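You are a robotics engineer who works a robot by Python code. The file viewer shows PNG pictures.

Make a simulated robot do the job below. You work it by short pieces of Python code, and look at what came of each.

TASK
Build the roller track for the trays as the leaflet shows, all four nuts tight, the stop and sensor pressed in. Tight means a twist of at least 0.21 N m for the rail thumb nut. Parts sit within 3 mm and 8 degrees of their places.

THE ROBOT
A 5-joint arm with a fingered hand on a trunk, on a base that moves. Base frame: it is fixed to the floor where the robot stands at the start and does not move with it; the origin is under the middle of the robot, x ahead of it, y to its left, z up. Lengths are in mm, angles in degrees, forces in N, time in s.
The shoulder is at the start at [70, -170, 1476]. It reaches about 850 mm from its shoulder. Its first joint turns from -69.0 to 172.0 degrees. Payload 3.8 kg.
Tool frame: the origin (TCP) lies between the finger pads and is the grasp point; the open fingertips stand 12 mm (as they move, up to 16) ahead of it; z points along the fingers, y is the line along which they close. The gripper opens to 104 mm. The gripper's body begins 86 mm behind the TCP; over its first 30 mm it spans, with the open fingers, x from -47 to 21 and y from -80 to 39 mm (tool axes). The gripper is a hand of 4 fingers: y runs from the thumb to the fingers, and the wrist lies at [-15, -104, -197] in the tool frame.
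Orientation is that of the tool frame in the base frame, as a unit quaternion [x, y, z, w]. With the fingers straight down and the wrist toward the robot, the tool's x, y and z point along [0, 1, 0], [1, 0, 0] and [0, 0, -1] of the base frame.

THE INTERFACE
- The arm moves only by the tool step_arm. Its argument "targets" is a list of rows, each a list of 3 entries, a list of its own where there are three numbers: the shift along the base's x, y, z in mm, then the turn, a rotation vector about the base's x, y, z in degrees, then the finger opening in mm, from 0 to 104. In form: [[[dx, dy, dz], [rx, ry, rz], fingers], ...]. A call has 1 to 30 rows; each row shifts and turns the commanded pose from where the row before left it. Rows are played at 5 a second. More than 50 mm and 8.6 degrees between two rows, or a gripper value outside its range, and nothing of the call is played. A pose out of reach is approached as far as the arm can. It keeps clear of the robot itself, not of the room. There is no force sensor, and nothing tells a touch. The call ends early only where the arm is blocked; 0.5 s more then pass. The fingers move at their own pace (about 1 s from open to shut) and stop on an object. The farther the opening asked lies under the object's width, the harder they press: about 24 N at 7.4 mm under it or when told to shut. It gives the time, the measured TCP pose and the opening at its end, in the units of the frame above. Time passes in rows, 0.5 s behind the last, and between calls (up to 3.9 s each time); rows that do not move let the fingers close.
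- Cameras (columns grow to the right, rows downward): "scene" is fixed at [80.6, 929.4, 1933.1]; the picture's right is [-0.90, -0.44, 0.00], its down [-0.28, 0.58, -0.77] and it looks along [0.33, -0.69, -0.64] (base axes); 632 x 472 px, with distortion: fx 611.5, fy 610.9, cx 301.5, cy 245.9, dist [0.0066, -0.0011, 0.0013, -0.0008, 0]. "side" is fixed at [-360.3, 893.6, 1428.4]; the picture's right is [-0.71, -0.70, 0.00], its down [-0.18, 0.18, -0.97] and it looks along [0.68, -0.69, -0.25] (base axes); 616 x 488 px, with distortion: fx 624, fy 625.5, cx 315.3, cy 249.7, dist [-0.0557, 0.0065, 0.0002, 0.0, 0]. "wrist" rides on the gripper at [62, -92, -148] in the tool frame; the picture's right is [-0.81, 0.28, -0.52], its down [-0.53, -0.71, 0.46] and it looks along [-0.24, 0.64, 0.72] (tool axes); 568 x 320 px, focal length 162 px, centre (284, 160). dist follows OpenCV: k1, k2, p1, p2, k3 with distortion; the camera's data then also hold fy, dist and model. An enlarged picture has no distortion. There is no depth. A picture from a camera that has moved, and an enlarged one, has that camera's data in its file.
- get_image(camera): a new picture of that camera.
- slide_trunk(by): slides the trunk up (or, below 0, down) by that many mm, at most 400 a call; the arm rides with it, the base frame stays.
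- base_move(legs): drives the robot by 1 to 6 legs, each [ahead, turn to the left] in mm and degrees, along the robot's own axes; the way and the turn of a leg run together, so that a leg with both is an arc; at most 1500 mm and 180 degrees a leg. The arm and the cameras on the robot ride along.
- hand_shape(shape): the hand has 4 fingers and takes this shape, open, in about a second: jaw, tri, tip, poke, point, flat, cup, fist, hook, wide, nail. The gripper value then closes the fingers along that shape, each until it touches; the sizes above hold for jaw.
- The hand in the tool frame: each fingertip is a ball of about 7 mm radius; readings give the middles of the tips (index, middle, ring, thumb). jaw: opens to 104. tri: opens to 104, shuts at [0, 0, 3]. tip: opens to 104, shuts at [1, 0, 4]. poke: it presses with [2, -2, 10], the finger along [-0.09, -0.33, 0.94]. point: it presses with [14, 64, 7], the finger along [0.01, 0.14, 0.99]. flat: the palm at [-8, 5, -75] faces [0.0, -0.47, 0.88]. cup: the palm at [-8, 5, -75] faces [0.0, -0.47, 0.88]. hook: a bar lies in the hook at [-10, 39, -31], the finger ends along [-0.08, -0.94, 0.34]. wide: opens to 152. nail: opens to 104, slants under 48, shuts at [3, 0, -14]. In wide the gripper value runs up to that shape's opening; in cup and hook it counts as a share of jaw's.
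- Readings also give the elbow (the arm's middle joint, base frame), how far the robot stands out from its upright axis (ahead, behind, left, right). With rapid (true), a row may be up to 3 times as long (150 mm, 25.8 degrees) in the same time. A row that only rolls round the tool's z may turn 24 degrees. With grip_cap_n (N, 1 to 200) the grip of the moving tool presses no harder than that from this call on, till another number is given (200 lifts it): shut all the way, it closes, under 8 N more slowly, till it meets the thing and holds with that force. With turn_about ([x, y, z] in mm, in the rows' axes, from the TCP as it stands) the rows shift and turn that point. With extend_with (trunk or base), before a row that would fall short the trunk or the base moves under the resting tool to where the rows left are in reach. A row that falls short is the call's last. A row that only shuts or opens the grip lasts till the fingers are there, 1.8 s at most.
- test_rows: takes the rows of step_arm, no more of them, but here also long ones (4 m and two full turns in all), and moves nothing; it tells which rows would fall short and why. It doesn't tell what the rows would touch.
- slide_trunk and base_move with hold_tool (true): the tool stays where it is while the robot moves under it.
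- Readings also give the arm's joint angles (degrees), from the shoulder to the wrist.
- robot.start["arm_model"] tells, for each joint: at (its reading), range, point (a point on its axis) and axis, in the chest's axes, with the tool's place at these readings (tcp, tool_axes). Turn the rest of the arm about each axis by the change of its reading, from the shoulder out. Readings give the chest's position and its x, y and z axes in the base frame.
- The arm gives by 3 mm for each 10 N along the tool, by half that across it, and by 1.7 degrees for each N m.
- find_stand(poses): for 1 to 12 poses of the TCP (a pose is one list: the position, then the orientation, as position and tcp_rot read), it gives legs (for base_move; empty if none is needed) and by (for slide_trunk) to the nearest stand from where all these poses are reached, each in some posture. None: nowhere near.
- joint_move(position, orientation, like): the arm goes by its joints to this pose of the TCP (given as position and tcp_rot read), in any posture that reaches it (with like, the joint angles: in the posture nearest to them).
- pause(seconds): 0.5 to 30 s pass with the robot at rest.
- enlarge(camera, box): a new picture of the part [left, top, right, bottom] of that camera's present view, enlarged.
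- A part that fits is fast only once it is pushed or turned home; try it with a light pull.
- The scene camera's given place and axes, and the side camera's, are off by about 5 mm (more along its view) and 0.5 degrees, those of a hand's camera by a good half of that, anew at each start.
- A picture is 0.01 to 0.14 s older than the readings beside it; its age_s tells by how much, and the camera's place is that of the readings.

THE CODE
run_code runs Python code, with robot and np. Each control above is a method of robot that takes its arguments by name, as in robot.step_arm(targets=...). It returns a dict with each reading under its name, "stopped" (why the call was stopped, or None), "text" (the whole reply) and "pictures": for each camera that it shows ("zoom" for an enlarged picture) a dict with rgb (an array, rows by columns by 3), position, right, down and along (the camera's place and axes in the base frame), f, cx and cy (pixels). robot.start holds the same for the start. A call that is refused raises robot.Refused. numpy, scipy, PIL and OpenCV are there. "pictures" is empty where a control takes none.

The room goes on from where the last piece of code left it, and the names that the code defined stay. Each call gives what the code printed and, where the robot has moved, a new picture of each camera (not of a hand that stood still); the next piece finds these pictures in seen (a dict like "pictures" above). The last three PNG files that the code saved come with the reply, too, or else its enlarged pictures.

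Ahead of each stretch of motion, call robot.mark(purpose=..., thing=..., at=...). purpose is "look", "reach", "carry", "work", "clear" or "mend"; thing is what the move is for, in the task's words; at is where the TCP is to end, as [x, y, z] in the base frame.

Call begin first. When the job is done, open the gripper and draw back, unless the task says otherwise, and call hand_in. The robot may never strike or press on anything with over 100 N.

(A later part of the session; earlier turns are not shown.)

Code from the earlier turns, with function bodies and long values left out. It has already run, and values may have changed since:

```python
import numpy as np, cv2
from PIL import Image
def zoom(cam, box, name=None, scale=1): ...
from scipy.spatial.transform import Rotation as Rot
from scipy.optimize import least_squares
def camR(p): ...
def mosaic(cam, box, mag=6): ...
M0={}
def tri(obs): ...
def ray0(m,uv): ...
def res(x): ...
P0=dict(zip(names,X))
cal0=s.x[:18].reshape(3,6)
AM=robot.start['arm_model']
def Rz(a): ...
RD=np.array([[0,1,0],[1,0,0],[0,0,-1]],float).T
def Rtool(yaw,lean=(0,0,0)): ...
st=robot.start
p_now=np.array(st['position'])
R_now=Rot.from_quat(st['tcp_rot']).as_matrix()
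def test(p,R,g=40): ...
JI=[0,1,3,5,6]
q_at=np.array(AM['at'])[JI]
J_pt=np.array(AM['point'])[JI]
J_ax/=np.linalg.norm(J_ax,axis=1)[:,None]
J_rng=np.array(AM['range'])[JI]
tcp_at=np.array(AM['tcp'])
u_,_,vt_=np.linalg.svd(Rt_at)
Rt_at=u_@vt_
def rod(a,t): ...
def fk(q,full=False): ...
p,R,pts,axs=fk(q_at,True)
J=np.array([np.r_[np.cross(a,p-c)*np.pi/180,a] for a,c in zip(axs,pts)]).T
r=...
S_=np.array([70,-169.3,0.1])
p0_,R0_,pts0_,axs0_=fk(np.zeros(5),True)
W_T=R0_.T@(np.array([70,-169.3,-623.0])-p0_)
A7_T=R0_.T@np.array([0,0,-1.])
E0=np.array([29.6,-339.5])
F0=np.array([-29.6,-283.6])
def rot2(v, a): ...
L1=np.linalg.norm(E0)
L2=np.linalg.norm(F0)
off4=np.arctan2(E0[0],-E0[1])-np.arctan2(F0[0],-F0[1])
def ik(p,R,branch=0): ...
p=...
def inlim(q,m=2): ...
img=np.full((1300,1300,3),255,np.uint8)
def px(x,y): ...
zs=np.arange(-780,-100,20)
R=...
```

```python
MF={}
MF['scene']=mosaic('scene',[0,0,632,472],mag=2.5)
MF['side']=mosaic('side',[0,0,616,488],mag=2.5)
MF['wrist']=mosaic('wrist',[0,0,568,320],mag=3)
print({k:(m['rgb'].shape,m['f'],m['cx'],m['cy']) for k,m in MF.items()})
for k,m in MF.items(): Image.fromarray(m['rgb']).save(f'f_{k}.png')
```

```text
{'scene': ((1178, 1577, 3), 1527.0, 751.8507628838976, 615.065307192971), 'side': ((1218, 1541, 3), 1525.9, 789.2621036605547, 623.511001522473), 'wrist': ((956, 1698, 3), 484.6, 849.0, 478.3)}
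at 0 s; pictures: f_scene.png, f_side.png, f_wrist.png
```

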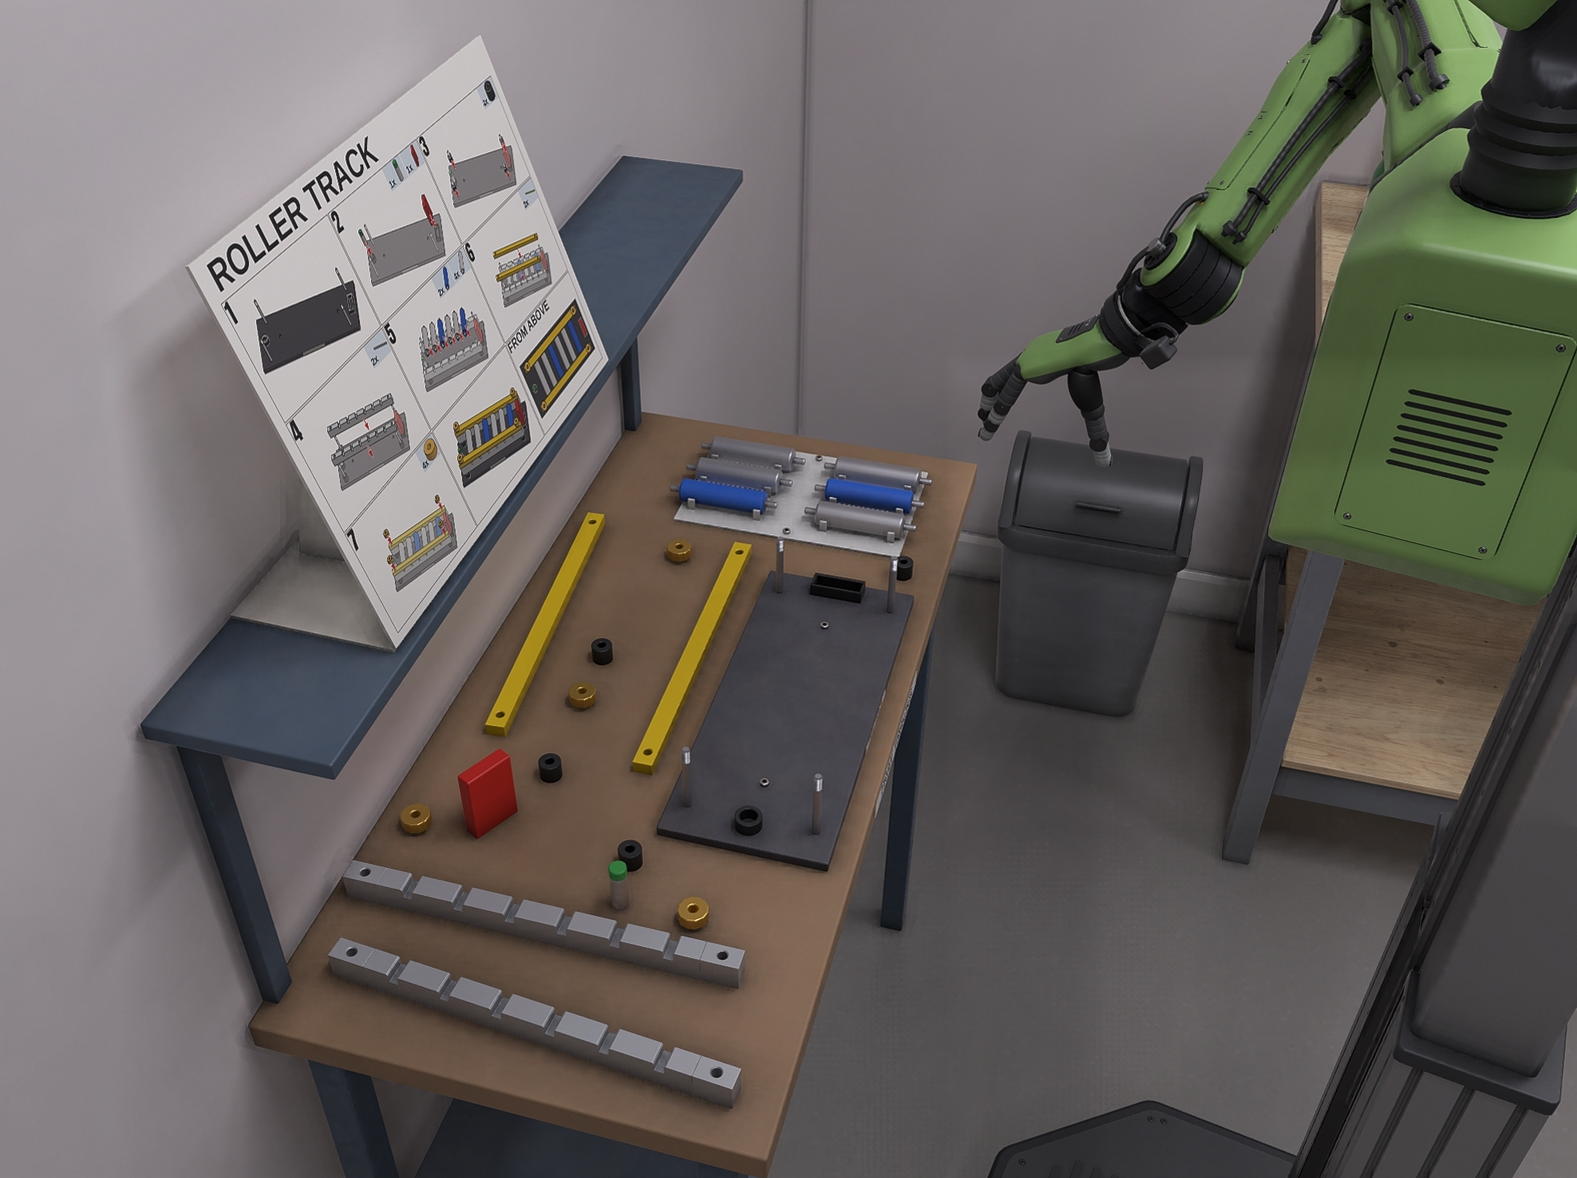

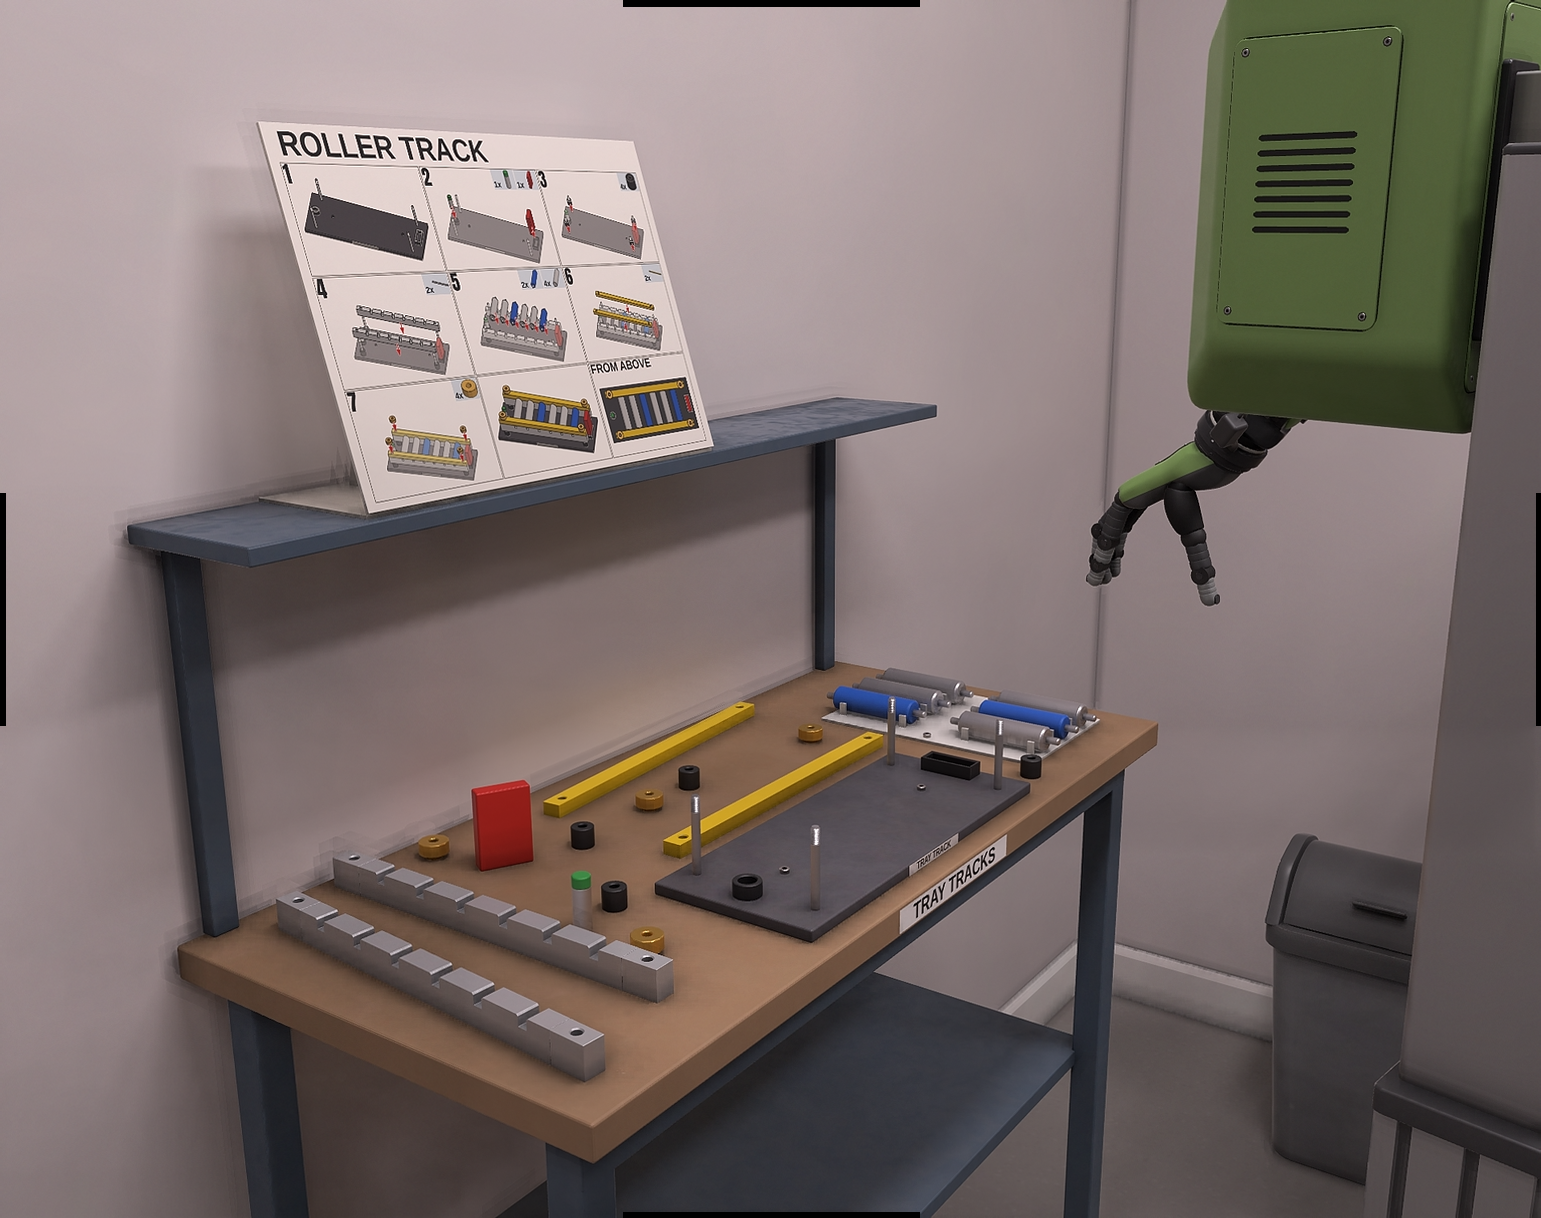

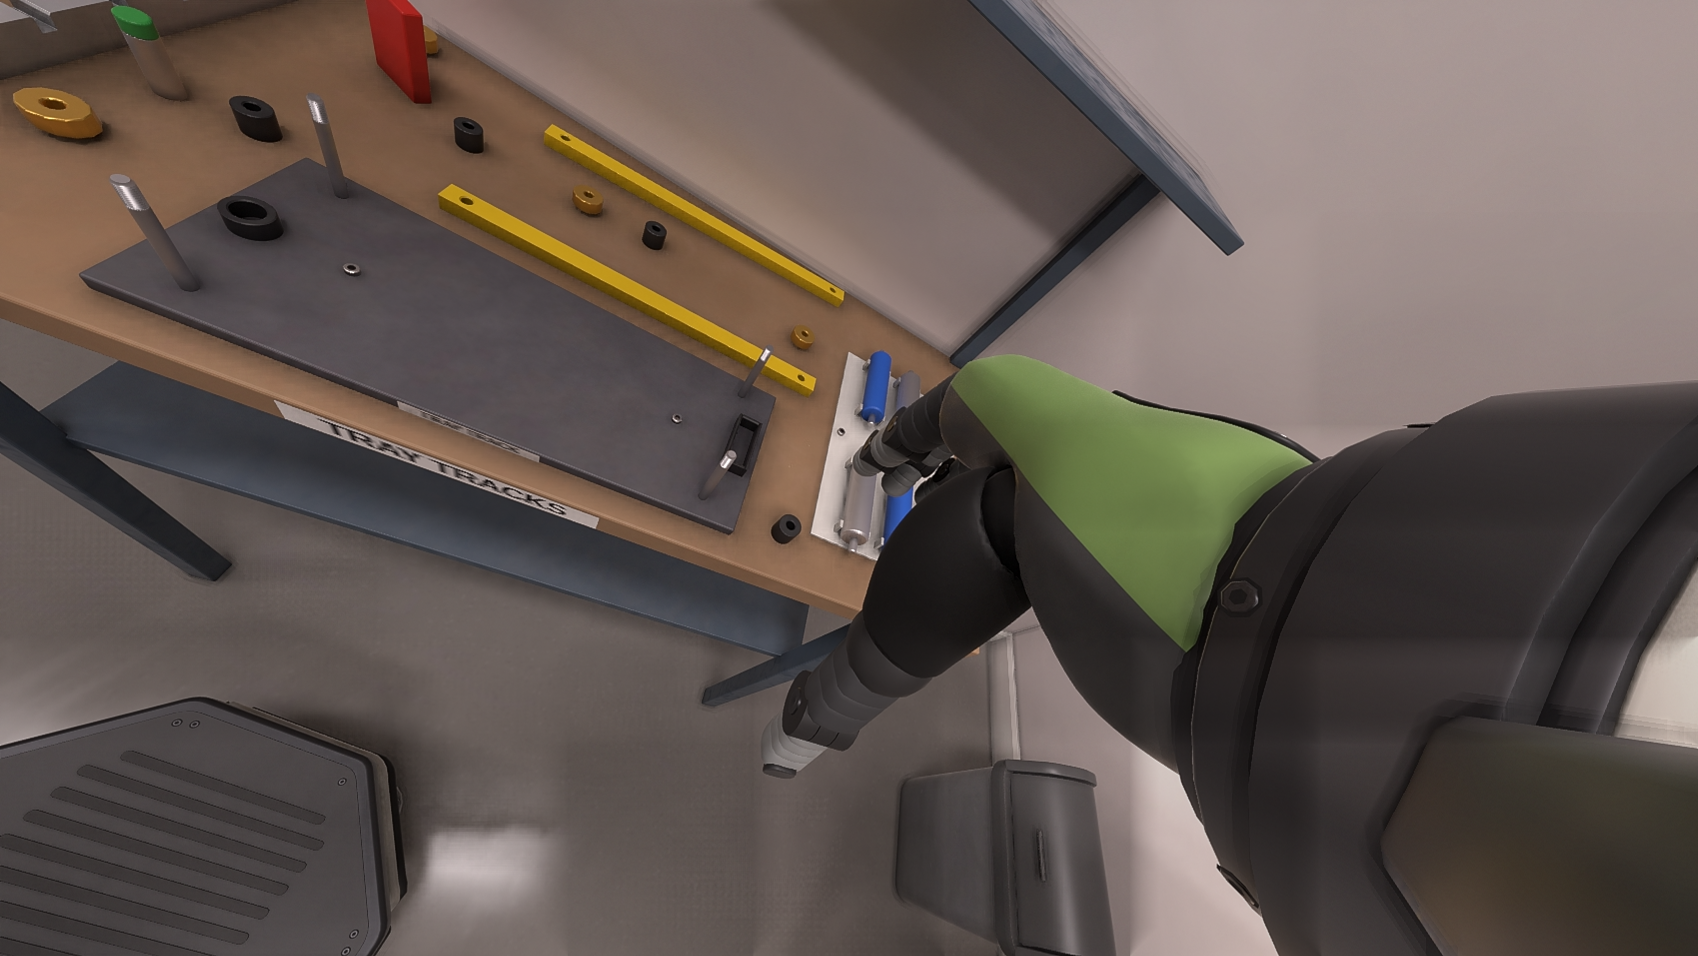

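```python
CAL={'scene':cal0[0].copy(),'side':cal0[1].copy(),'wrist':cal0[2].copy()}
def campose(m):
    c=CAL[m['cam']]
    return m['position']+c[:3], Rot.from_rotvec(np.radians(c[3:])).as_matrix()@camR(m)
def ray(m,uv):
    C,R=campose(m); return C,R.T@np.array([(uv[0]-m['cx'])/m['f'],(uv[1]-m['cy'])/m['f'],1])
def proj(m,P):
    C,R=campose(m); q=(np.asarray(P,float)-C)@R.T
    return np.stack([m['f']*q[...,0]/q[...,2]+m['cx'],m['f']*q[...,1]/q[...,2]+m['cy']],-1)
def onz(m,uv,z):
    C,d=ray(m,uv); return C+d*(z-C[2])/d[2]
def T(M,**k):
    P=tri([ray(M[c],uv) for c,uv in k.items()]); return P
PC=np.mean([P0[n] for n in ['FL','FR','NL','NR']],0); d=(P0['FL']+P0['NL']-P0['FR']-P0['NR']); TH=np.degrees(np.arctan2(-d[0],d[1])); print(PC,TH)
def toB(P): return Rz(-TH)@(np.asarray(P,float)-[PC[0],PC[1],0])
def fromB(P): return Rz(TH)@np.asarray(P,float)+[PC[0],PC[1],0]
E={
'shelf NL top':T(MF,scene=(332,765),side=(248,548)),
'shelf FL top':T(MF,scene=(141,724),side=(128,526)),
'shelf NR top':T(MF,scene=(743,170),side=(936,405),wrist=(1244,243)),
'shelf NR bot':T(MF,scene=(741,182),side=(936,416),wrist=(1228,255)),
'leaflet BL':T(MF,scene=(398,648),side=(371,513)),
'leaflet BR':T(MF,scene=(608,362),side=(713,447)),
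'leaflet TL':T(MF,scene=(190,263),side=(259,122)),
'bench NL':T(M0,scene=(1266,1845),side=(1056,1177)),
'bench NR':T(M0,scene=(1766,185),side=(2415,210)),
'bench FL':T(M0,scene=(30,1522),side=(58,748)),
'postL':T(M0,scene=(97,1472),side=(146,725)),
'leg NR foot':T(MF,scene=(882,927),wrist=(703,703)),
'leg NL foot':onz(MF['wrist'],(218,580),0),
'leg NL foot2':onz(MF['wrist'],(232,565),0),
'base c1':T(MF,scene=(1150,1101),wrist=(372,752)),
'base c2':T(MF,scene=(1000,1150),wrist=(200,697)),
'chest screw TF':T(MF,scene=(1409,316),side=(1245,52)),
'chest screw BF':T(MF,scene=(1347,516),side=(1227,311)),
'chest screw BB':T(MF,scene=(1482,549),side=(1362,316)),
'chest corner':T(MF,scene=(1272,530),side=(1192,395)),
'bin':T(MF,scene=(1000,690),side=(1275,1150)),
'table2 leg':onz(MF['scene'],(1225,862),0),
'wall corner':T(MF,scene=(803,300),side=(1115,350)),
'camera':T(MF,scene=(1158,350),side=(1228,430)),
'plate NL top':T(M0,scene=(1412,1139),side=(1584,709),wrist=(158,544)),
'plate NL bot':T(M0,scene=(1411,1157),side=(1584,739)),
'plate FL top':T(M0,scene=(1004,1052),side=(1205,596),wrist=(609,312)),
'stop a':T(M0,scene=(528,929),side=(764,368)),
'stop b':T(M0,scene=(548,947),side=(776,380)),
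'stop c':T(M0,scene=(653,879),side=(903,357)),
'stop d':T(M0,scene=(630,863),side=(892,346)),
'stop b bot':T(M0,scene=(574,1078),side=(788,566)),
'stop c bot':T(M0,scene=(671,1014),side=(913,542)),
'slot FL':T(M0,scene=(1370,473),side=(1845,297),wrist=(1469,820)),
'slot FR':T(M0,scene=(1383,443),side=(1872,278),wrist=(1511,837)),
'slot NL':T(M0,scene=(1491,493),side=(1963,320)),
'slot NR':T(M0,scene=(1502,463),side=(1987,303)),
'slot NL bot':T(M0,scene=(1490,515),side=(1962,346)),
'R1 c1':T(M0,scene=(1199,1387),side=(1210,803)),
'R1 c2':T(M0,scene=(1213,1346),side=(1249,779)),
'R1 c1b':T(M0,scene=(1198,1436),side=(1211,884)),
'YA c1':T(M0,scene=(946,896),side=(1225,492)),
'YA c2':T(M0,scene=(993,902),side=(1266,503)),
'YA c2b':T(M0,scene=(993,925),side=(1267,535)),
'rN1 n':T(M0,scene=(1618,335),side=(2175,255)),
'rN1 f':T(M0,scene=(1359,293),side=(1919,203)),
'rN2 n':T(M0,scene=(1637,279),side=(2220,225)),
'rN3 n':T(M0,scene=(1655,225),side=(2263,198)),
'rF1 n':T(M0,scene=(1287,280),side=(1853,188)),
'rF1 f':T(M0,scene=(1036,239),side=(1622,142)),
'rF2 n':T(M0,scene=(1322,228),side=(1912,163)),
'rF3 n':T(M0,scene=(1354,177),side=(1966,140)),
'tab top':T(M0,scene=(1562,347),side=(2109,254)),
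'tray c':T(M0,scene=(1044,315),side=(1606,199)),
}
for k,v in list(E.items())+list(P0.items()): print(f'{k:16s}',v.round(1),toB(v).round(1))
print('robot',toB([0,0,0]))
```

```text
[ 531.46785832 -103.88600497  943.71971269] 9.90006521707854
shelf NL top     [ 639.9  413.8 1204.8] [ 195.9  491.3 1204.8]
shelf FL top     [ 782.4  437.9 1203.8] [ 340.4  490.6 1203.8]
shelf NR top     [ 809.7 -551.4 1204.6] [ 197.1 -488.6 1204.6]
shelf NR bot     [ 811.6 -552.5 1190.6] [ 198.8 -490.1 1190.6]
leaflet BL       [ 666.3  301.9 1210.2] [ 202.6  376.5 1210.2]
leaflet BR       [ 731.2 -111.1 1209.2] [ 195.5  -41.4 1209.2]
leaflet TL       [ 760.6  315.1 1495.9] [ 297.8  373.3 1495.9]
bench NL         [343.5 360.8 858.4] [-105.3  490.   858.4]
bench NR         [ 514.6 -606.6  855.7] [-103.1 -492.3  855.7]
bench FL         [782.2 437.  857.4] [339.9 489.7 857.4]
postL            [773.6 410.6 859.1] [327.  465.2 859.1]
leg NR foot      [ 554.6 -552.9  -16.9] [ -54.4 -446.3  -16.9]
leg NL foot      [388.  312.4   0. ] [-69.8 434.8   0. ]
leg NL foot2     [415.7 318.1   0. ] [-41.5 435.6   0. ]
base c1          [ 178.6 -130.9  405.1] [-352.3   34.   405.1]
base c2          [239.8  23.2 445.7] [-265.4  175.3  445.7]
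chest screw TF   [  81.    92.1 1513.2] [-410.1  270.5 1513.2]
chest screw BF   [  81.    91.6 1375.4] [-410.2  270.  1375.4]
chest screw BB   [   2.7   90.9 1375.9] [-487.4  282.8 1375.9]
chest corner     [ 123.7   48.4 1321.5] [-375.5  220.1 1321.5]
bin              [  574.9 -1152.1    -3.1] [ -137.5 -1040.1    -3.1]
table2 leg       [ 104.3 -912.5    0. ] [-559.8 -723.2    0. ]
wall corner      [ 516.5 -298.7 1272.1] [ -48.3 -189.3 1272.1]
camera           [ 270.3 -271.  1254.2] [-286.  -119.7 1254.2]
plate NL top     [416.8  77.9 869.8] [-81.7 198.8 869.8]
plate NL bot     [416.3  78.3 859.3] [-82.2 199.2 859.3]
plate FL top     [577.3 106.7 869.4] [ 81.3 199.6 869.4]
stop a           [737.9 181.1 934. ] [252.4 245.3 934. ]
stop b           [726.4 184.3 933. ] [241.6 250.4 933. ]
stop c           [709.8 138.5 934.2] [217.3 208.1 934.2]
stop d           [722.6 134.4 933.9] [229.3 201.9 933.9]
stop b bot       [725.5 183.9 859.3] [240.7 250.2 859.3]
stop c bot       [709.7 138.6 859.3] [217.3 208.3 859.3]
slot FL          [ 589.3 -266.5  882.7] [  29.  -170.1  882.7]
slot FR          [ 591.9 -287.3  885.3] [  28.  -191.   885.3]
slot NL          [ 533.5 -277.5  883. ] [ -27.8 -171.4  883. ]
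slot NR          [ 536.9 -298.3  884.3] [ -28.1 -192.5  884.3]
slot NL bot      [ 532.5 -275.7  871.9] [ -28.5 -169.4  871.9]
R1 c1            [432.6 228.3 886.7] [-40.3 344.2 886.7]
R1 c2            [435.9 209.8 886.5] [-40.2 325.4 886.5]
R1 c1b           [432.9 228.5 858.8] [-39.9 344.4 858.8]
YA c1            [636.4  45.8 873.1] [129.1 129.4 873.1]
YA c2            [617.8  40.8 872.9] [110.  127.7 872.9]
YA c2b           [618.4  40.5 859.4] [110.5 127.3 859.4]
rN1 n            [ 528.1 -424.7  875.8] [ -58.5 -315.4  875.8]
rN1 f            [ 654.4 -399.7  876.9] [  70.2 -312.5  876.9]
rN2 n            [ 536.1 -471.5  876.4] [ -58.7 -363.   876.4]
rN3 n            [ 544.9 -520.   875.7] [ -58.3 -412.2  875.7]
rF1 n            [ 690.7 -394.8  876.8] [ 106.9 -313.9  876.8]
rF1 f            [ 818.6 -371.6  876.7] [ 236.8 -313.1  876.7]
rF2 n            [ 693.5 -442.4  877.4] [ 101.4 -361.3  877.4]
rF3 n            [ 697.9 -490.7  877.1] [  97.5 -409.7  877.1]
tab top          [ 548.4 -402.5  876.9] [ -34.7 -297.1  876.9]
tray c           [ 795.1 -335.1  861.4] [ 219.9 -273.1  861.4]
FL               [564.1  70.  943.7] [ 62.1 165.6 943.7]
NL               [441.9  48.1 943.8] [-62.1 165.1 943.8]
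FR               [ 621.2 -255.9  943.7] [  62.2 -165.2  943.7]
NR               [ 498.6 -277.7  943.7] [ -62.2 -165.6  943.7]
scL              [510.9  14.3 874.5] [1.000e-01 1.200e+02 8.745e+02]
scR              [ 552.4 -222.6  874.5] [ 2.000e-01 -1.206e+02  8.745e+02]
sock             [501.4  68.8 885.2] [1.000e-01 1.753e+02 8.852e+02]
YAL              [630.7  26.2 872.8] [120.1 111.1 872.8]
YAR              [ 691.5 -298.9  872.8] [ 124.1 -219.6  872.8]
YBL              [789.1  44.9 872.9] [279.3 102.3 872.9]
YBR              [ 870.9 -276.1  872.8] [ 304.7 -228.   872.8]
S1               [583.  146.9 878.8] [ 93.9 238.2 878.8]
S2               [706.4  84.1 878.8] [204.7 155.1 878.8]
S3               [747.4 -85.5 878.8] [215.8 -19.1 878.8]
S4               [ 514.  -355.8  878.8] [ -60.5 -245.2  878.8]
N1               [501.  180.4 874.7] [ 18.8 285.3 874.7]
N2               [785.3 194.3 874.7] [301.3 250.1 874.7]
N3               [732.2 -19.2 874.7] [212.3  48.9 874.7]
N4               [ 756.6 -275.5  874.7] [ 192.3 -207.8  874.7]
R1F              [776.7 279.1 886.6] [307.5 335.2 886.6]
R1N              [451.1 222.4 886.6] [-23.1 335.2 886.6]
R2F              [733.9 355.4 886.7] [278.4 417.6 886.7]
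R2N              [404.4 325.3 886.7] [-51.3 444.6 886.7]
sens             [567.8 192.5 908.2] [ 86.8 285.8 908.2]
trs              [ 663.9 -367.3  866.4] [  85.2 -282.3  866.4]
robot [-505.69269592  193.71443866    0.        ]
at 0 s; pictures: none, as the robot has not moved
```

```python
for a,b in [((1150,1101),(385,935)),((1000,1150),(372,752))]:
    P=T(MF,scene=a,wrist=b); print(P.round(0),proj(MF['scene'],P).round(),proj(MF['wrist'],P).round())
zb=P[2]
for uv in [(200,697),(0,745),(372,752),(385,935)]: print(uv,onz(MF['wrist'],uv,zb).round())
for uv in [(400,790),(407,890),(240,702)]: print(uv,onz(MF['wrist'],uv,zb-80).round())
print('low shelf',toB(T(MF,side=(1072,1048),wrist=(778,655))).round(), toB(T(MF,side=(875,973),scene=(520,1010))).round())
def rows_from(poses,g,p0,R0):
    rows=[]
    for i,(p,R) in enumerate(poses):
        gi=g[i] if np.ndim(g) else g
        rows.append([[float(v) for v in p-p0],[float(v) for v in np.degrees(Rot.from_matrix(R@R0.T).as_rotvec())],float(gi)]); p0,R0=p,R
    return rows
def jtest(qs,n=25,q0=q_at,extra=None):
    qq=[q0+(np.array(qs)-q0)*t for t in np.linspace(0,1,n+1)]
    ps=[fk(q) for q in qq]
    if extra is not None: ps.append(extra(*ps[-1]))
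    r=robot.test_rows(targets=rows_from(ps[1:],60,*ps[0])); return r['text'].split('\n')[0]
print(jtest([20,0,70,-53,0]))
print(jtest([20,0,70,-53,0],n=5))
print(jtest([20,0,70,-53,0],n=1))
print(jtest([20,-20,70,-53,-30]))
for dy in [2,4,6,8,12]:
    print(dy,jtest([20,0,70,-53,0],extra=lambda p,R:(p+[0,dy,0],R))[:150])
for a in [0.3,0.6,1,2]:
    print(a,jtest([20,0,70,-53,0],extra=lambda p,R:(p,Rtool(0,(a,0,0))@RD.T@R))[:150])
```

```text
[  99. -252.  239.] [1150. 1101.] [385. 935.]
[ 251. -101.  244.] [ 996. 1149.] [369. 756.]
(200, 697) [247. 100. 244.]
(0, 745) [153. 199. 244.]
(372, 752) [ 256. -100.  244.]
(385, 935) [ 100. -252.  244.]
(400, 790) [ 226. -151.  164.]
(407, 890) [ 131. -241.  164.]
(240, 702) [255.  90. 164.]
low shelf [ -46. -427.  446.] [-21. 332. 873.]
every row is in reach
would fall short: row 2 (row 2: the arm can't take that pose from this posture; short by 63.0 mm and 10.0 degrees; another posture of the arm reaches the last pose; with extend_with the robot looks for a place from which the rows are in reach)
would fall short: row 1 (row 1: the arm can't take that pose from this posture; short by 327.0 mm and 0.0 degrees; another posture of the arm reaches the last pose; with extend_with the robot looks for a place from which the rows are in reach)
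would fall short: row 24, 25 (row 24: the arm would meet the robot's body; short by 63.0 mm and 6.0 degrees; no clear posture reaches the last pose from here; with extend_with the robot looks for a place from which the rows are in reach)
2 every row is in reach
4 every row is in reach
6 every row is in reach
8 every row is in reach
12 every row is in reach
0.3 every row is in reach
0.6 every row is in reach
1 every row is in reach
2 every row is in reach
at 0 s; pictures: scene, wrist, side
```

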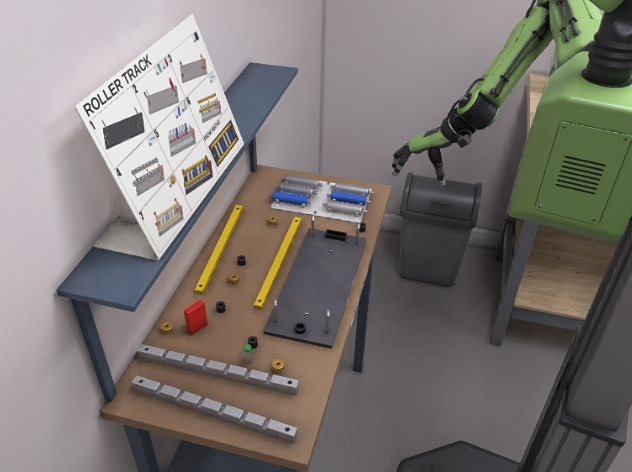

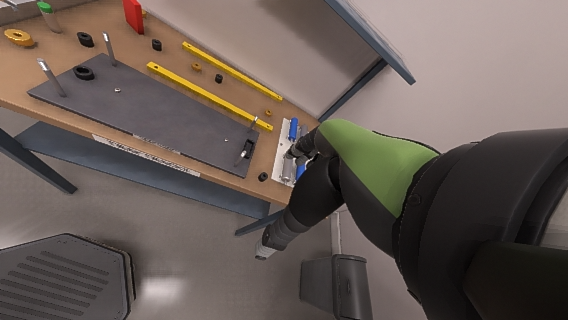

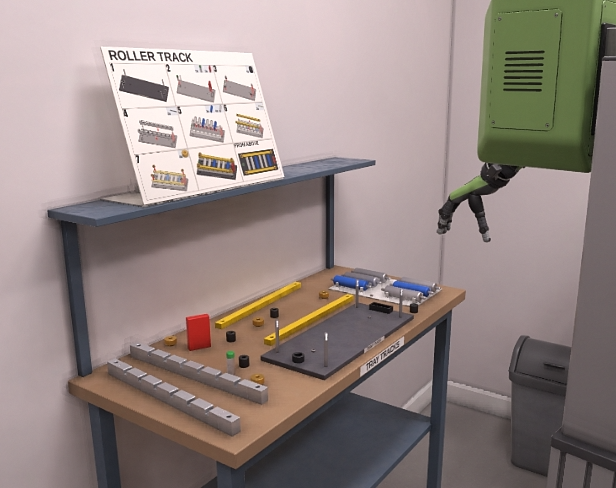

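```python
def ikv(p,R,branch):
    """vectorised: p (...,3), R (...,3,3) in chest frame"""
    W=p+R@W_T-S_; d2=(W**2).sum(-1); c=(d2-L1*L1-L2*L2)/(2*L1*L2); ok=np.abs(c)<1
    q4=np.arccos(np.clip(c,-1,1))+off4; Lf=E0[0]+np.cos(q4)*F0[0]-np.sin(q4)*F0[1]; Lu=-(E0[1]+np.sin(q4)*F0[0]+np.cos(q4)*F0[1])
    s=-W[...,1]/Lu; ok&=np.abs(s)<1; q2=np.arcsin(np.clip(s,-1,1))
    if branch: q2=np.pi-q2
    q1=np.arctan2(W[...,2],W[...,0])-np.arctan2(-Lu*np.cos(q2),Lf); q1=(q1+np.pi)%(2*np.pi)-np.pi
    s1,c1,s2,c2=np.sin(q1),np.cos(q1),np.sin(q2),np.cos(q2)
    ex=np.stack([c1,0*c1,s1],-1); n=np.stack([s1*s2,c2,-c1*s2],-1); uu=np.stack([s1*c2,-s2,-c1*c2],-1)
    a=R@A7_T; resid=np.degrees(np.arcsin(np.clip((a*n).sum(-1),-1,1))); tot=np.arctan2((a*ex).sum(-1),(a*uu).sum(-1))
    q6=(tot-q4+np.pi)%(2*np.pi)-np.pi
    xw=np.cos(tot)[...,None]*ex-np.sin(tot)[...,None]*uu; xt=R[...,:,0]
    q7=np.arctan2((xt*xw).sum(-1),(xt*n).sum(-1))
    q=np.degrees(np.stack([q1,q2,q4,q6,q7],-1)); El=S_+E0[0]*ex-E0[1]*uu
    return q,resid,ok,El,W+S_
for q in [q_at,[20,-10,70,-40,30],[-10,50,100,-20,-70]]:
    p,R=fk(np.array(q,float)); o=ikv(p,R,int(q[1]>90)); print(o[0].round(2),o[1].round(3),o[3].round())
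def Rzv(a):
    a=np.radians(a);c,s=np.cos(a),np.sin(a);z=0*a
    return np.stack([np.stack([c,-s,z],-1),np.stack([s,c,z],-1),np.stack([z,z,z+1],-1)],-2)
def d_shelf(P):   # bench-frame distance to shelf+leaflet block
    du=np.maximum(196-P[...,0],0); dz=np.maximum(1190-P[...,2],0); dv=np.maximum(np.abs(P[...,1])-490,0)
    return np.sqrt(du**2+dz**2+dv**2)
HS=np.arange(1120,1486,10.)
def solve_stance(st,tgt,psi,alpha=0,hs=HS):
    """st (N,3) u,v,theta in bench frame -> best trunk h, q, leverage"""
    st=np.atleast_2d(np.array(st,float)); N=len(st); Rb=Rzv(st[:,2]); 
    Rw=Rtool(psi)@rod(np.array([0,1.,0]),np.radians(alpha))
    R=(np.swapaxes(Rb,1,2)@Rw)[:,None]; d=np.array(tgt,float)-np.c_[st[:,:2],np.zeros(N)]
    p=np.einsum('nji,nj->ni',Rb,d)[:,None,:]-hs[None,:,None]*np.array([0,0,1.])
    best=np.full((N,9),np.nan); score=np.full(N,-1e9)
    for br in (0,1):
        q,r,ok,El,W=ikv(p,np.broadcast_to(R,p.shape[:2]+(3,3)),br)
        mg=np.minimum(q-J_rng[:,0],J_rng[:,1]-q); mg[...,2]=np.minimum(q[...,2]-25,144-q[...,2]); mg=mg.min(-1)
        cl=np.full(mg.shape,1e9)
        for t in (0,.25,.5,.75,1):
            Pw=np.einsum('nij,nhj->nhi',Rb,El+(W-El)*t)+np.c_[st[:,:2],np.zeros(N)][:,None]+hs[None,:,None]*np.array([0,0,1.])
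            cl=np.minimum(cl,d_shelf(Pw)-60)
        good=ok&(mg>5)&(cl>20)&((El[...,1]<-165)|(El[...,0]>280))&((W[...,1]<-190)|(W[...,0]>260))
        x=good[:,:-1]&good[:,1:]&(r[:,:-1]*r[:,1:]<=0)
        sc=np.where(x,np.minimum(mg[:,:-1],30),-1e9); k=sc.argmax(1); i=np.arange(N); s=sc[i,k]; up=s>score
        t=r[i,k]/(r[i,k]-r[i,k+1]+1e-12)
        val=np.c_[hs[k]+t*(hs[k+1]-hs[k]),q[i,k]+t[:,None]*(q[i,k+1]-q[i,k]),(r[i,k+1]-r[i,k])/(hs[k+1]-hs[k])*100,mg[i,k],cl[i,k]]
        best[up]=val[up]; score[up]=s[up]
    return best
VS=np.arange(-500,901,20.); THS=np.arange(-40,131,3.)
def smap(u,tgt,psis):
    st=np.array([[u,v,t] for t in THS for v in VS]); out=[]
    for psi in psis: out.append(solve_stance(st,tgt,psi).reshape(len(THS),len(VS),9))
    return out
TASK={'stop pick':((235,226,920),(-30,150)),'stop place':((0,-181,935),(90,-90)),
'R1 pick':((142,335,875),(90,-90)),'R2 pick':((113,431,875),(85,-95)),'rail F':((62,0,907),(0,180)),'rail N':((-62,0,907),(0,180)),
'rollN':((6,-362,880),(90,-90)),'rollF':((166,-362,880),(90,-90)),'roll place':((0,0,917),(90,-90)),'YA':((122,-54,869),(0,180)),'YB':((292,-63,869),(4.4,184.4))}
tiles=[]
for nme,(tg,ps) in TASK.items():
    o=smap(-430,tg,ps); im=np.full((len(THS),len(VS),3),255,np.uint8)
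    for j,b in enumerate(o):
        m=~np.isnan(b[...,0]); hi=b[...,2]>90
        im[m&~hi]=(220,40,40) if j==0 else (40,40,220); im[m&hi]=(250,170,0) if j==0 else (0,200,200)
    im=cv2.resize(im[::-1,::-1],None,fx=5,fy=5,interpolation=cv2.INTER_NEAREST)
    for v in range(-400,901,200):
        x=int((900-v)/20*5+2); cv2.line(im,(x,0),(x,im.shape[0]),(170,170,170)); cv2.putText(im,str(v),(x,im.shape[0]-4),0,0.35,(0,0,0))
    for t in range(-30,131,30):
        y=int((128-t)/3*5+2); cv2.line(im,(0,y),(im.shape[1],y),(170,170,170)); cv2.putText(im,str(t),(0,y),0,0.35,(0,0,0))
    cv2.putText(im,nme,(120,14),0,0.55,(0,0,0),2); im[:,-1]=0; im[-1]=0; tiles.append(im)
tiles.append(tiles[0]*0+255)
Image.fromarray(np.vstack([np.hstack(tiles[i:i+4]) for i in (0,4,8)])).save('a.png')
```

```text
[-53.   104.9  129.46 -39.44 104.89] 0.011 [ 158. -497.   29.]
[ 20.01 -10.02  69.99 -39.98  29.97] -0.001 [ 212. -110. -304.]
[-10.01  50.01  99.99 -20.01 -70.02] -0.012 [  61. -429. -220.]
at 0 s; pictures: a.png
```

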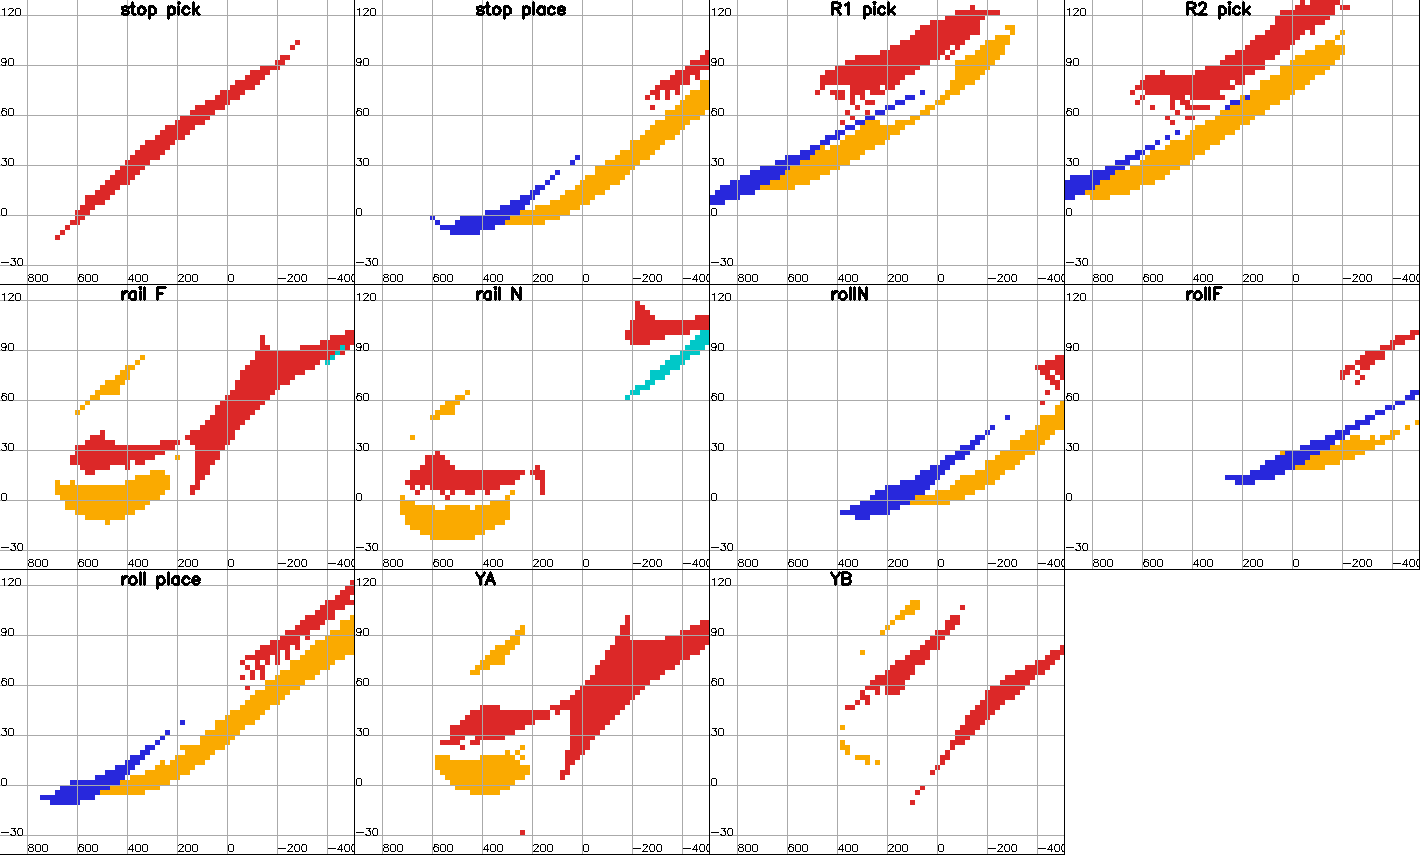

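```python
TASK={'stopk':((235,226,920),(-30,)),'stopp':((0,-181,935),(90,-90)),
'R1':((142,335,875),(90,-90)),'R2':((113,431,875),(85,-95)),'railF':((62,0,907),(0,)),'railN':((-62,0,907),(0,)),
'rN1':((6,-314,880),(90,-90)),'rN3':((6,-411,880),(90,-90)),'rF1':((172,-314,880),(90,-90)),'rF3':((162,-410,880),(90,-90)),'rpL':((0,120,917),(90,-90)),'rpR':((0,-120,917),(90,-90)),'YA':((122,-54,869),(0,)),'YB':((292,-63,869),(4.4,))}
TH1=np.arange(-40,125,1.)
def bands(u,v,tg,psi,hs=np.arange(1140,1451,15.)):
    b=solve_stance(np.array([[u,v,t] for t in TH1]),tg,psi,hs=hs); out=[]
    for br in (0,1):
        m=~np.isnan(b[:,0])&((b[:,2]>90)==bool(br)); i=0
        while i<len(m):
            if m[i]:
                j=i
                while j+1<len(m) and m[j+1]: j+=1
                out.append((br,int(TH1[i]),int(TH1[j]))); i=j+1
            else: i+=1
    return out
for u in (-400,-440,-480,-520):
  for v in (0,60,120,180,240):
    s=f'{u},{v}: '
    for n,(tg,ps) in TASK.items():
        w=[max([b[2]-b[1]+1 for b in bands(u,v,tg,p)]+[0]) for p in ps]
        s+=n+' '+'/'.join(map(str,w))+'  '
    print(s)
```

```text
-400,0: stopk 6  stopp 14/0  R1 6/0  R2 18/0  railF 18  railN 0  rN1 7/6  rN3 5/9  rF1 5/6  rF3 1/8  rpL 7/0  rpR 14/0  YA 36  YB 4  
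-400,60: stopk 7  stopp 11/0  R1 3/1  R2 12/0  railF 25  railN 0  rN1 7/8  rN3 4/10  rF1 3/8  rF3 0/11  rpL 8/0  rpR 11/0  YA 12  YB 1  
-400,120: stopk 8  stopp 12/0  R1 0/0  R2 9/0  railF 31  railN 0  rN1 4/10  rN3 0/12  rF1 0/10  rF3 0/10  rpL 13/0  rpR 11/0  YA 2  YB 9  
-400,180: stopk 9  stopp 9/3  R1 3/0  R2 9/0  railF 1  railN 6  rN1 3/10  rN3 0/13  rF1 0/11  rF3 0/6  rpL 12/0  rpR 9/2  YA 6  YB 12  
-400,240: stopk 10  stopp 8/5  R1 3/0  R2 10/0  railF 6  railN 2  rN1 0/12  rN3 0/13  rF1 0/7  rF3 0/1  rpL 14/0  rpR 8/4  YA 8  YB 8  
-440,0: stopk 7  stopp 14/0  R1 17/0  R2 18/0  railF 32  railN 0  rN1 8/6  rN3 6/8  rF1 5/8  rF3 0/11  rpL 15/0  rpR 14/0  YA 22  YB 7  
-440,60: stopk 7  stopp 11/0  R1 12/1  R2 17/0  railF 34  railN 0  rN1 7/7  rN3 2/11  rF1 0/9  rF3 0/10  rpL 15/0  rpR 11/0  YA 8  YB 8  
-440,120: stopk 8  stopp 10/1  R1 12/2  R2 16/0  railF 8  railN 0  rN1 5/9  rN3 0/12  rF1 0/10  rF3 0/6  rpL 14/0  rpR 12/0  YA 4  YB 11  
-440,180: stopk 9  stopp 9/3  R1 13/0  R2 15/1  railF 3  railN 6  rN1 0/11  rN3 0/13  rF1 0/8  rF3 0/2  rpL 14/0  rpR 10/2  YA 6  YB 6  
-440,240: stopk 10  stopp 7/5  R1 14/0  R2 14/1  railF 4  railN 4  rN1 0/12  rN3 0/10  rF1 0/4  rF3 0/0  rpL 14/0  rpR 10/4  YA 8  YB 5  
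-480,0: stopk 8  stopp 12/0  R1 14/0  R2 15/0  railF 25  railN 0  rN1 8/5  rN3 5/8  rF1 1/9  rF3 0/8  rpL 15/0  rpR 14/0  YA 14  YB 1  
-480,60: stopk 8  stopp 13/0  R1 18/0  R2 15/0  railF 15  railN 0  rN1 6/7  rN3 1/10  rF1 0/8  rF3 0/6  rpL 14/0  rpR 14/0  YA 5  YB 1  
-480,120: stopk 8  stopp 12/1  R1 21/2  R2 15/0  railF 5  railN 21  rN1 2/9  rN3 0/11  rF1 0/7  rF3 0/3  rpL 14/0  rpR 12/1  YA 5  YB 0  
-480,180: stopk 9  stopp 9/3  R1 19/3  R2 15/0  railF 2  railN 4  rN1 0/10  rN3 0/11  rF1 0/3  rF3 0/0  rpL 16/0  rpR 11/3  YA 6  YB 0  
-480,240: stopk 10  stopp 7/4  R1 16/2  R2 13/1  railF 2  railN 12  rN1 0/12  rN3 0/6  rF1 0/1  rF3 0/0  rpL 14/0  rpR 9/5  YA 7  YB 1  
-520,0: stopk 9  stopp 15/0  R1 12/0  R2 13/0  railF 15  railN 15  rN1 7/6  rN3 2/9  rF1 0/7  rF3 0/5  rpL 16/0  rpR 14/0  YA 11  YB 0  
-520,60: stopk 9  stopp 14/0  R1 13/0  R2 14/0  railF 11  railN 23  rN1 6/7  rN3 0/10  rF1 0/5  rF3 0/2  rpL 16/0  rpR 13/0  YA 5  YB 0  
-520,120: stopk 9  stopp 10/1  R1 13/1  R2 17/0  railF 4  railN 31  rN1 1/9  rN3 0/12  rF1 0/3  rF3 0/0  rpL 16/0  rpR 11/1  YA 5  YB 0  
-520,180: stopk 9  stopp 8/3  R1 13/1  R2 16/0  railF 3  railN 2  rN1 0/11  rN3 0/8  rF1 0/0  rF3 0/0  rpL 14/0  rpR 11/3  YA 7  YB 0  
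-520,240: stopk 9  stopp 6/5  R1 14/2  R2 18/1  railF 3  railN 6  rN1 0/11  rN3 0/5  rF1 0/0  rF3 0/0  rpL 14/0  rpR 8/4  YA 10  YB 0
at 0 s; pictures: none, as the robot has not moved
```

```python
PS=np.arange(-200,181,4.); RPS=Rzv(PS)@RD
out=[]
for r_ in (400,430,460,490,520,550,580,620):
    best={0:(0,),1:(0,)}
    for b in np.arange(-85,-20,2.):
        zz=np.arange(-520,-200,10.)
        p=np.stack([0*zz+r_*np.cos(np.radians(b)),0*zz+r_*np.sin(np.radians(b)),zz],-1)[:,None,:]
        for br in (0,1):
            q,res_,ok,El,W=ikv(p,RPS[None],br)
            mg=np.minimum(q-J_rng[:,0],J_rng[:,1]-q).min(-1)
            good=ok&(mg>3)&(np.abs(res_)<4.5)&((W[...,1]<-190)|(W[...,0]>240))&(np.abs(q[...,1]-90)>6)
            for i in range(len(zz)):
                g=np.r_[0,good[i].astype(int),0]; d=np.diff(g); s=np.where(d==1)[0]; e=np.where(d==-1)[0]
                if len(s):
                    k=(e-s).argmax(); L=(e[k]-s[k]-1)*4
                    if L>best[br][0]: best[br]=(int(L),b,zz[i],PS[s[k]],PS[e[k]-1],q[i,s[k]].round(),q[i,e[k]-1].round())
    print(r_); 
    for br in (0,1): print('   ',br,*best[br])
```

```text
400
    0 56 -51.0 -470.0 -20.0 36.0 [-49.  45. 133. -55.  61.] [-59.  77. 121. -10.  48.]
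    1 76 -35.0 -360.0 40.0 116.0 [-54. 112. 138. -24.  78.] [-60. 143. 115.  30.  35.]
430
    0 68 -51.0 -470.0 -32.0 36.0 [-43.  44. 131. -64.  69.] [-58.  80. 116.  -6.  51.]
    1 92 -37.0 -370.0 28.0 120.0 [-54. 108. 135. -29.  85.] [-63. 142. 108.  37.  30.]
460
    0 80 -53.0 -480.0 -48.0 32.0 [-38.  42. 127. -72.  79.] [-57.  80. 110.  -2.  54.]
    1 80 -33.0 -330.0 4.0 84.0 [-54. 132. 141. -49. 129.] [-52. 132. 114.  24.  59.]
490
    0 100 -57.0 -500.0 -112.0 -12.0 [ -18.   32.  112. -110.  118.] [-55.  68. 114. -29.  78.]
    1 96 -37.0 -360.0 -20.0 76.0 [-62. 138. 136. -59. 154.] [-56. 126. 107.  25.  59.]
520
    0 136 -59.0 -510.0 -116.0 20.0 [ -17.   37.  106. -107.  120.] [-54.  73.  96.   6.  57.]
    1 80 -39.0 -370.0 -20.0 60.0 [-60. 130. 130. -53. 146.] [-55. 119. 105.  19.  68.]
550
    0 120 -57.0 -500.0 -112.0 8.0 [ -12.   38.  102. -105.  115.] [-50.  73.  97.  -3.  67.]
    1 76 -43.0 -390.0 -24.0 52.0 [-60. 121. 124. -49. 141.] [-57. 113.  99.  20.  69.]
580
    0 80 -53.0 -520.0 -136.0 -56.0 [   7.   30.   80. -112.  125.] [-22.  44. 102. -64.  79.]
    1 64 -39.0 -290.0 64.0 128.0 [-44. 121.  95.  37.  72.] [-63. 144.  73.  75.  24.]
620
    0 84 -53.0 -520.0 -152.0 -68.0 [  19.   31.   60. -110.  132.] [-13.  42.  94. -70.  82.]
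    1 64 -39.0 -240.0 60.0 124.0 [-40. 123.  88.  44.  79.] [-62. 144.  60.  86.  28.]
at 0 s; pictures: none, as the robot has not moved
```

```python
from scipy.ndimage import map_coordinates, gaussian_filter
# --- primitives: each gives (points, tangents) for a camera centre C
def unit(v): v=np.asarray(v,float); return v/np.linalg.norm(v)
def basis(a):
    a=unit(a); e=np.cross(a,[0,0,1.]) if abs(a[2])<0.9 else np.cross(a,[0,1.,0]); e=unit(e); return e,np.cross(a,e)
def circ(C,c,r,a=(0,0,1),part='all',n=24):
    c=np.asarray(c,float); a=unit(a); d=C-c; e1=unit(d-a*(d@a)); e2=np.cross(a,e1)
    t={'all':np.linspace(0,2*np.pi,n,endpoint=False),'front':np.linspace(-1.35,1.35,n//2),'back':np.pi+np.linspace(-1.35,1.35,n//2)}[part]
    return c+r*(np.outer(np.cos(t),e1)+np.outer(np.sin(t),e2)), -np.outer(np.sin(t),e1)+np.outer(np.cos(t),e2)
def sil(C,p0,p1,r,n=8):
    p0=np.asarray(p0,float);p1=np.asarray(p1,float); a=unit(p1-p0); d=C-p0; d=d-a*(d@a); D=np.linalg.norm(d); e1=d/D; e2=np.cross(a,e1)
    s=r/D; c=np.sqrt(1-s*s); t=np.linspace(0,1,n)[:,None]; L=p0+(p1-p0)*t
    return np.vstack([L+r*(s*e1+c*e2),L+r*(s*e1-c*e2)]),np.tile(a,(2*n,1))
def seg(p0,p1,n=10,m=0.06):
    p0=np.asarray(p0,float);p1=np.asarray(p1,float); t=np.linspace(m,1-m,n)[:,None]; return p0+(p1-p0)*t,np.tile(unit(p1-p0),(n,1))
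def cat(L): return np.vstack([l[0] for l in L]),np.vstack([l[1] for l in L])
def prep(m):
    if 'g' not in m: m['g']=np.sqrt(cv2.GaussianBlur(m['rgb'].astype(np.float32),(0,0),0.7)+4)*16
    return m['g']
def find_edges(m,uv,nr,R):
    g=prep(m); s=np.arange(-R-1,R+1.01,0.25); tg=np.c_[-nr[:,1],nr[:,0]]; prof=0
    for o in (-1.5,0,1.5):
        xy=(uv[:,None,:]+nr[:,None,:]*s[None,:,None]+o*tg[:,None,:]-0.5).astype(np.float32)
        prof=prof+cv2.remap(g,xy[...,0],xy[...,1],cv2.INTER_LINEAR,borderMode=cv2.BORDER_REPLICATE)/3
    d=np.linalg.norm(prof[:,4:]-prof[:,:-4],axis=2); ss=s[2:-2]
    pk=np.zeros_like(d,bool); pk[:,1:-1]=(d[:,1:-1]>=d[:,:-2])&(d[:,1:-1]>=d[:,2:])
    sc=d*pk*np.exp(-0.5*(ss/(R*0.9))**2); k=sc.argmax(1); i=np.arange(len(uv)); st=d[i,k]*pk[i,k]
    w=np.exp(-0.5*((ss[None]-ss[k][:,None])/0.9)**2)*d**2; off=(w*ss).sum(1)/(w.sum(1)+1e-9)
    H,W=g.shape[:2]; ins=(uv[:,0]>R+2)&(uv[:,0]<W-R-2)&(uv[:,1]>R+2)&(uv[:,1]<H-R-2)
    return off,np.clip((st-2.0)/6,0,1)*ins
def pj(m,C,R,P):
    q=(P-C)@R.T; z=np.maximum(q[:,2],1); return np.c_[m['f']*q[:,0]/z+m['cx'],m['f']*q[:,1]/z+m['cy']]
def efit(model,x0,views,Rs=(5,3,2,1.5),prior=None,posef=None,verbose=True):
    """model(x,C,view)->(P,T); posef(x,view)->(C,R)"""
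    x=np.array(x0,float); pf=posef or (lambda x,m:campose(m))
    for Rr in Rs:
        data=[]
        for m in views:
            C,R=pf(x,m); P,Tg=model(x,C,m); uv=pj(m,C,R,P); t=pj(m,C,R,P+Tg*0.1)-uv; t/=np.linalg.norm(t,axis=1)[:,None]+1e-12; nr=np.c_[-t[:,1],t[:,0]]
            off,w=find_edges(m,uv,nr,Rr*m.get('rs',1)); data.append((uv+nr*off[:,None],nr,w/m.get('rs',1)))
        def f(x):
            r=[]
            for m,(e,nr,w) in zip(views,data):
                C,R=pf(x,m); P,_=model(x,C,m); r.append(((pj(m,C,R,P)-e)*nr).sum(1)*w)
            if prior is not None: r.append(np.atleast_1d(prior(x)))
            return np.concatenate(r)
        s=least_squares(f,x,loss='soft_l1' if Rr>3 else 'cauchy',f_scale=max(0.5,Rr/5),x_scale='jac',max_nfev=25); x=s.x
    if verbose: print('fit med',np.median(np.abs(s.fun[np.abs(s.fun)>0])).round(2),'used',[int((d[2]>0.3/m.get('rs',1)).sum()) for m,d in zip(views,data)],[len(d[2]) for d in data])
    return x
def overlay(m,P,pad=25,size=420,pose=None,box=None,extra=None):
    C,R=pose or campose(m); uv=pj(m,C,R,P)
    if box is None:
        c=(uv.min(0)+uv.max(0))/2; h=(uv.max(0)-uv.min(0)).max()/2+pad
    else: c,h=box
    s=size/(2*h); A=np.array([[s,0,-(c[0]-h)*s+0.5*s-0.5],[0,s,-(c[1]-h)*s+0.5*s-0.5]])
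    im=cv2.warpAffine(m['rgb'],A,(size,size),flags=cv2.INTER_CUBIC); im=(255*(im/255.)**0.75).astype(np.uint8)
    for PP,col in [(uv,(0,255,0))]+([(pj(m,C,R,extra),(255,0,255))] if extra is not None else []):
        for p in (PP-(c-h))*s-0.5:
            if np.all(np.abs(p)<5000): cv2.circle(im,(int(p[0]*16),int(p[1]*16)),16,col,-1,cv2.LINE_AA,4)
    return im
def show(model,x,views,name=None,**k):
    im=np.hstack([overlay(m,model(x,campose(m)[0],m)[0],**k) for m in views])
    if name: Image.fromarray(im).save(name)
    return im
V0=[M0['scene'],M0['side'],M0['wrist']]
ZT=859.2
def m_cyl(x,C,m,bottom=True):  # x,y,ztop,r,rin,zbot
    L=[circ(C,[x[0],x[1],x[2]-0.3],x[3],part='back'),sil(C,[x[0],x[1],x[2]-2],[x[0],x[1],x[5]+2],x[3]),circ(C,[x[0],x[1],x[5]],x[3],part='front')]
    if x[4]>0.5: L.append(circ(C,x[:3],x[4]))
    return cat(L)
ims=[]
for n,r,ri,zb in [('S2',10.5,4.5,ZT),('sock',12.5,8.7,870),('sens',8,0,ZT)]:
    x=efit(m_cyl,[*P0[n],r,ri,zb],V0,prior=(lambda x:x[4]*10) if ri==0 else None); print(n,x.round(2)); ims.append(show(m_cyl,x,V0,size=380,pad=12))
Image.fromarray(np.vstack(ims)).save('a.png')
```

```text
fit med 0.28 used [64, 64, 64] [64, 64, 64]
S2 [706.86  83.7  878.34  10.83   4.05 859.21]
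fit med 0.28 used [63, 62, 63] [64, 64, 64]
sock [501.37  68.56 884.05  12.9    8.24 871.13]
fit med 0.3 used [35, 26, 38] [40, 40, 40]
sens [567.84 192.68 908.44   7.91  -0.   858.75]
at 0 s; pictures: a.png
```

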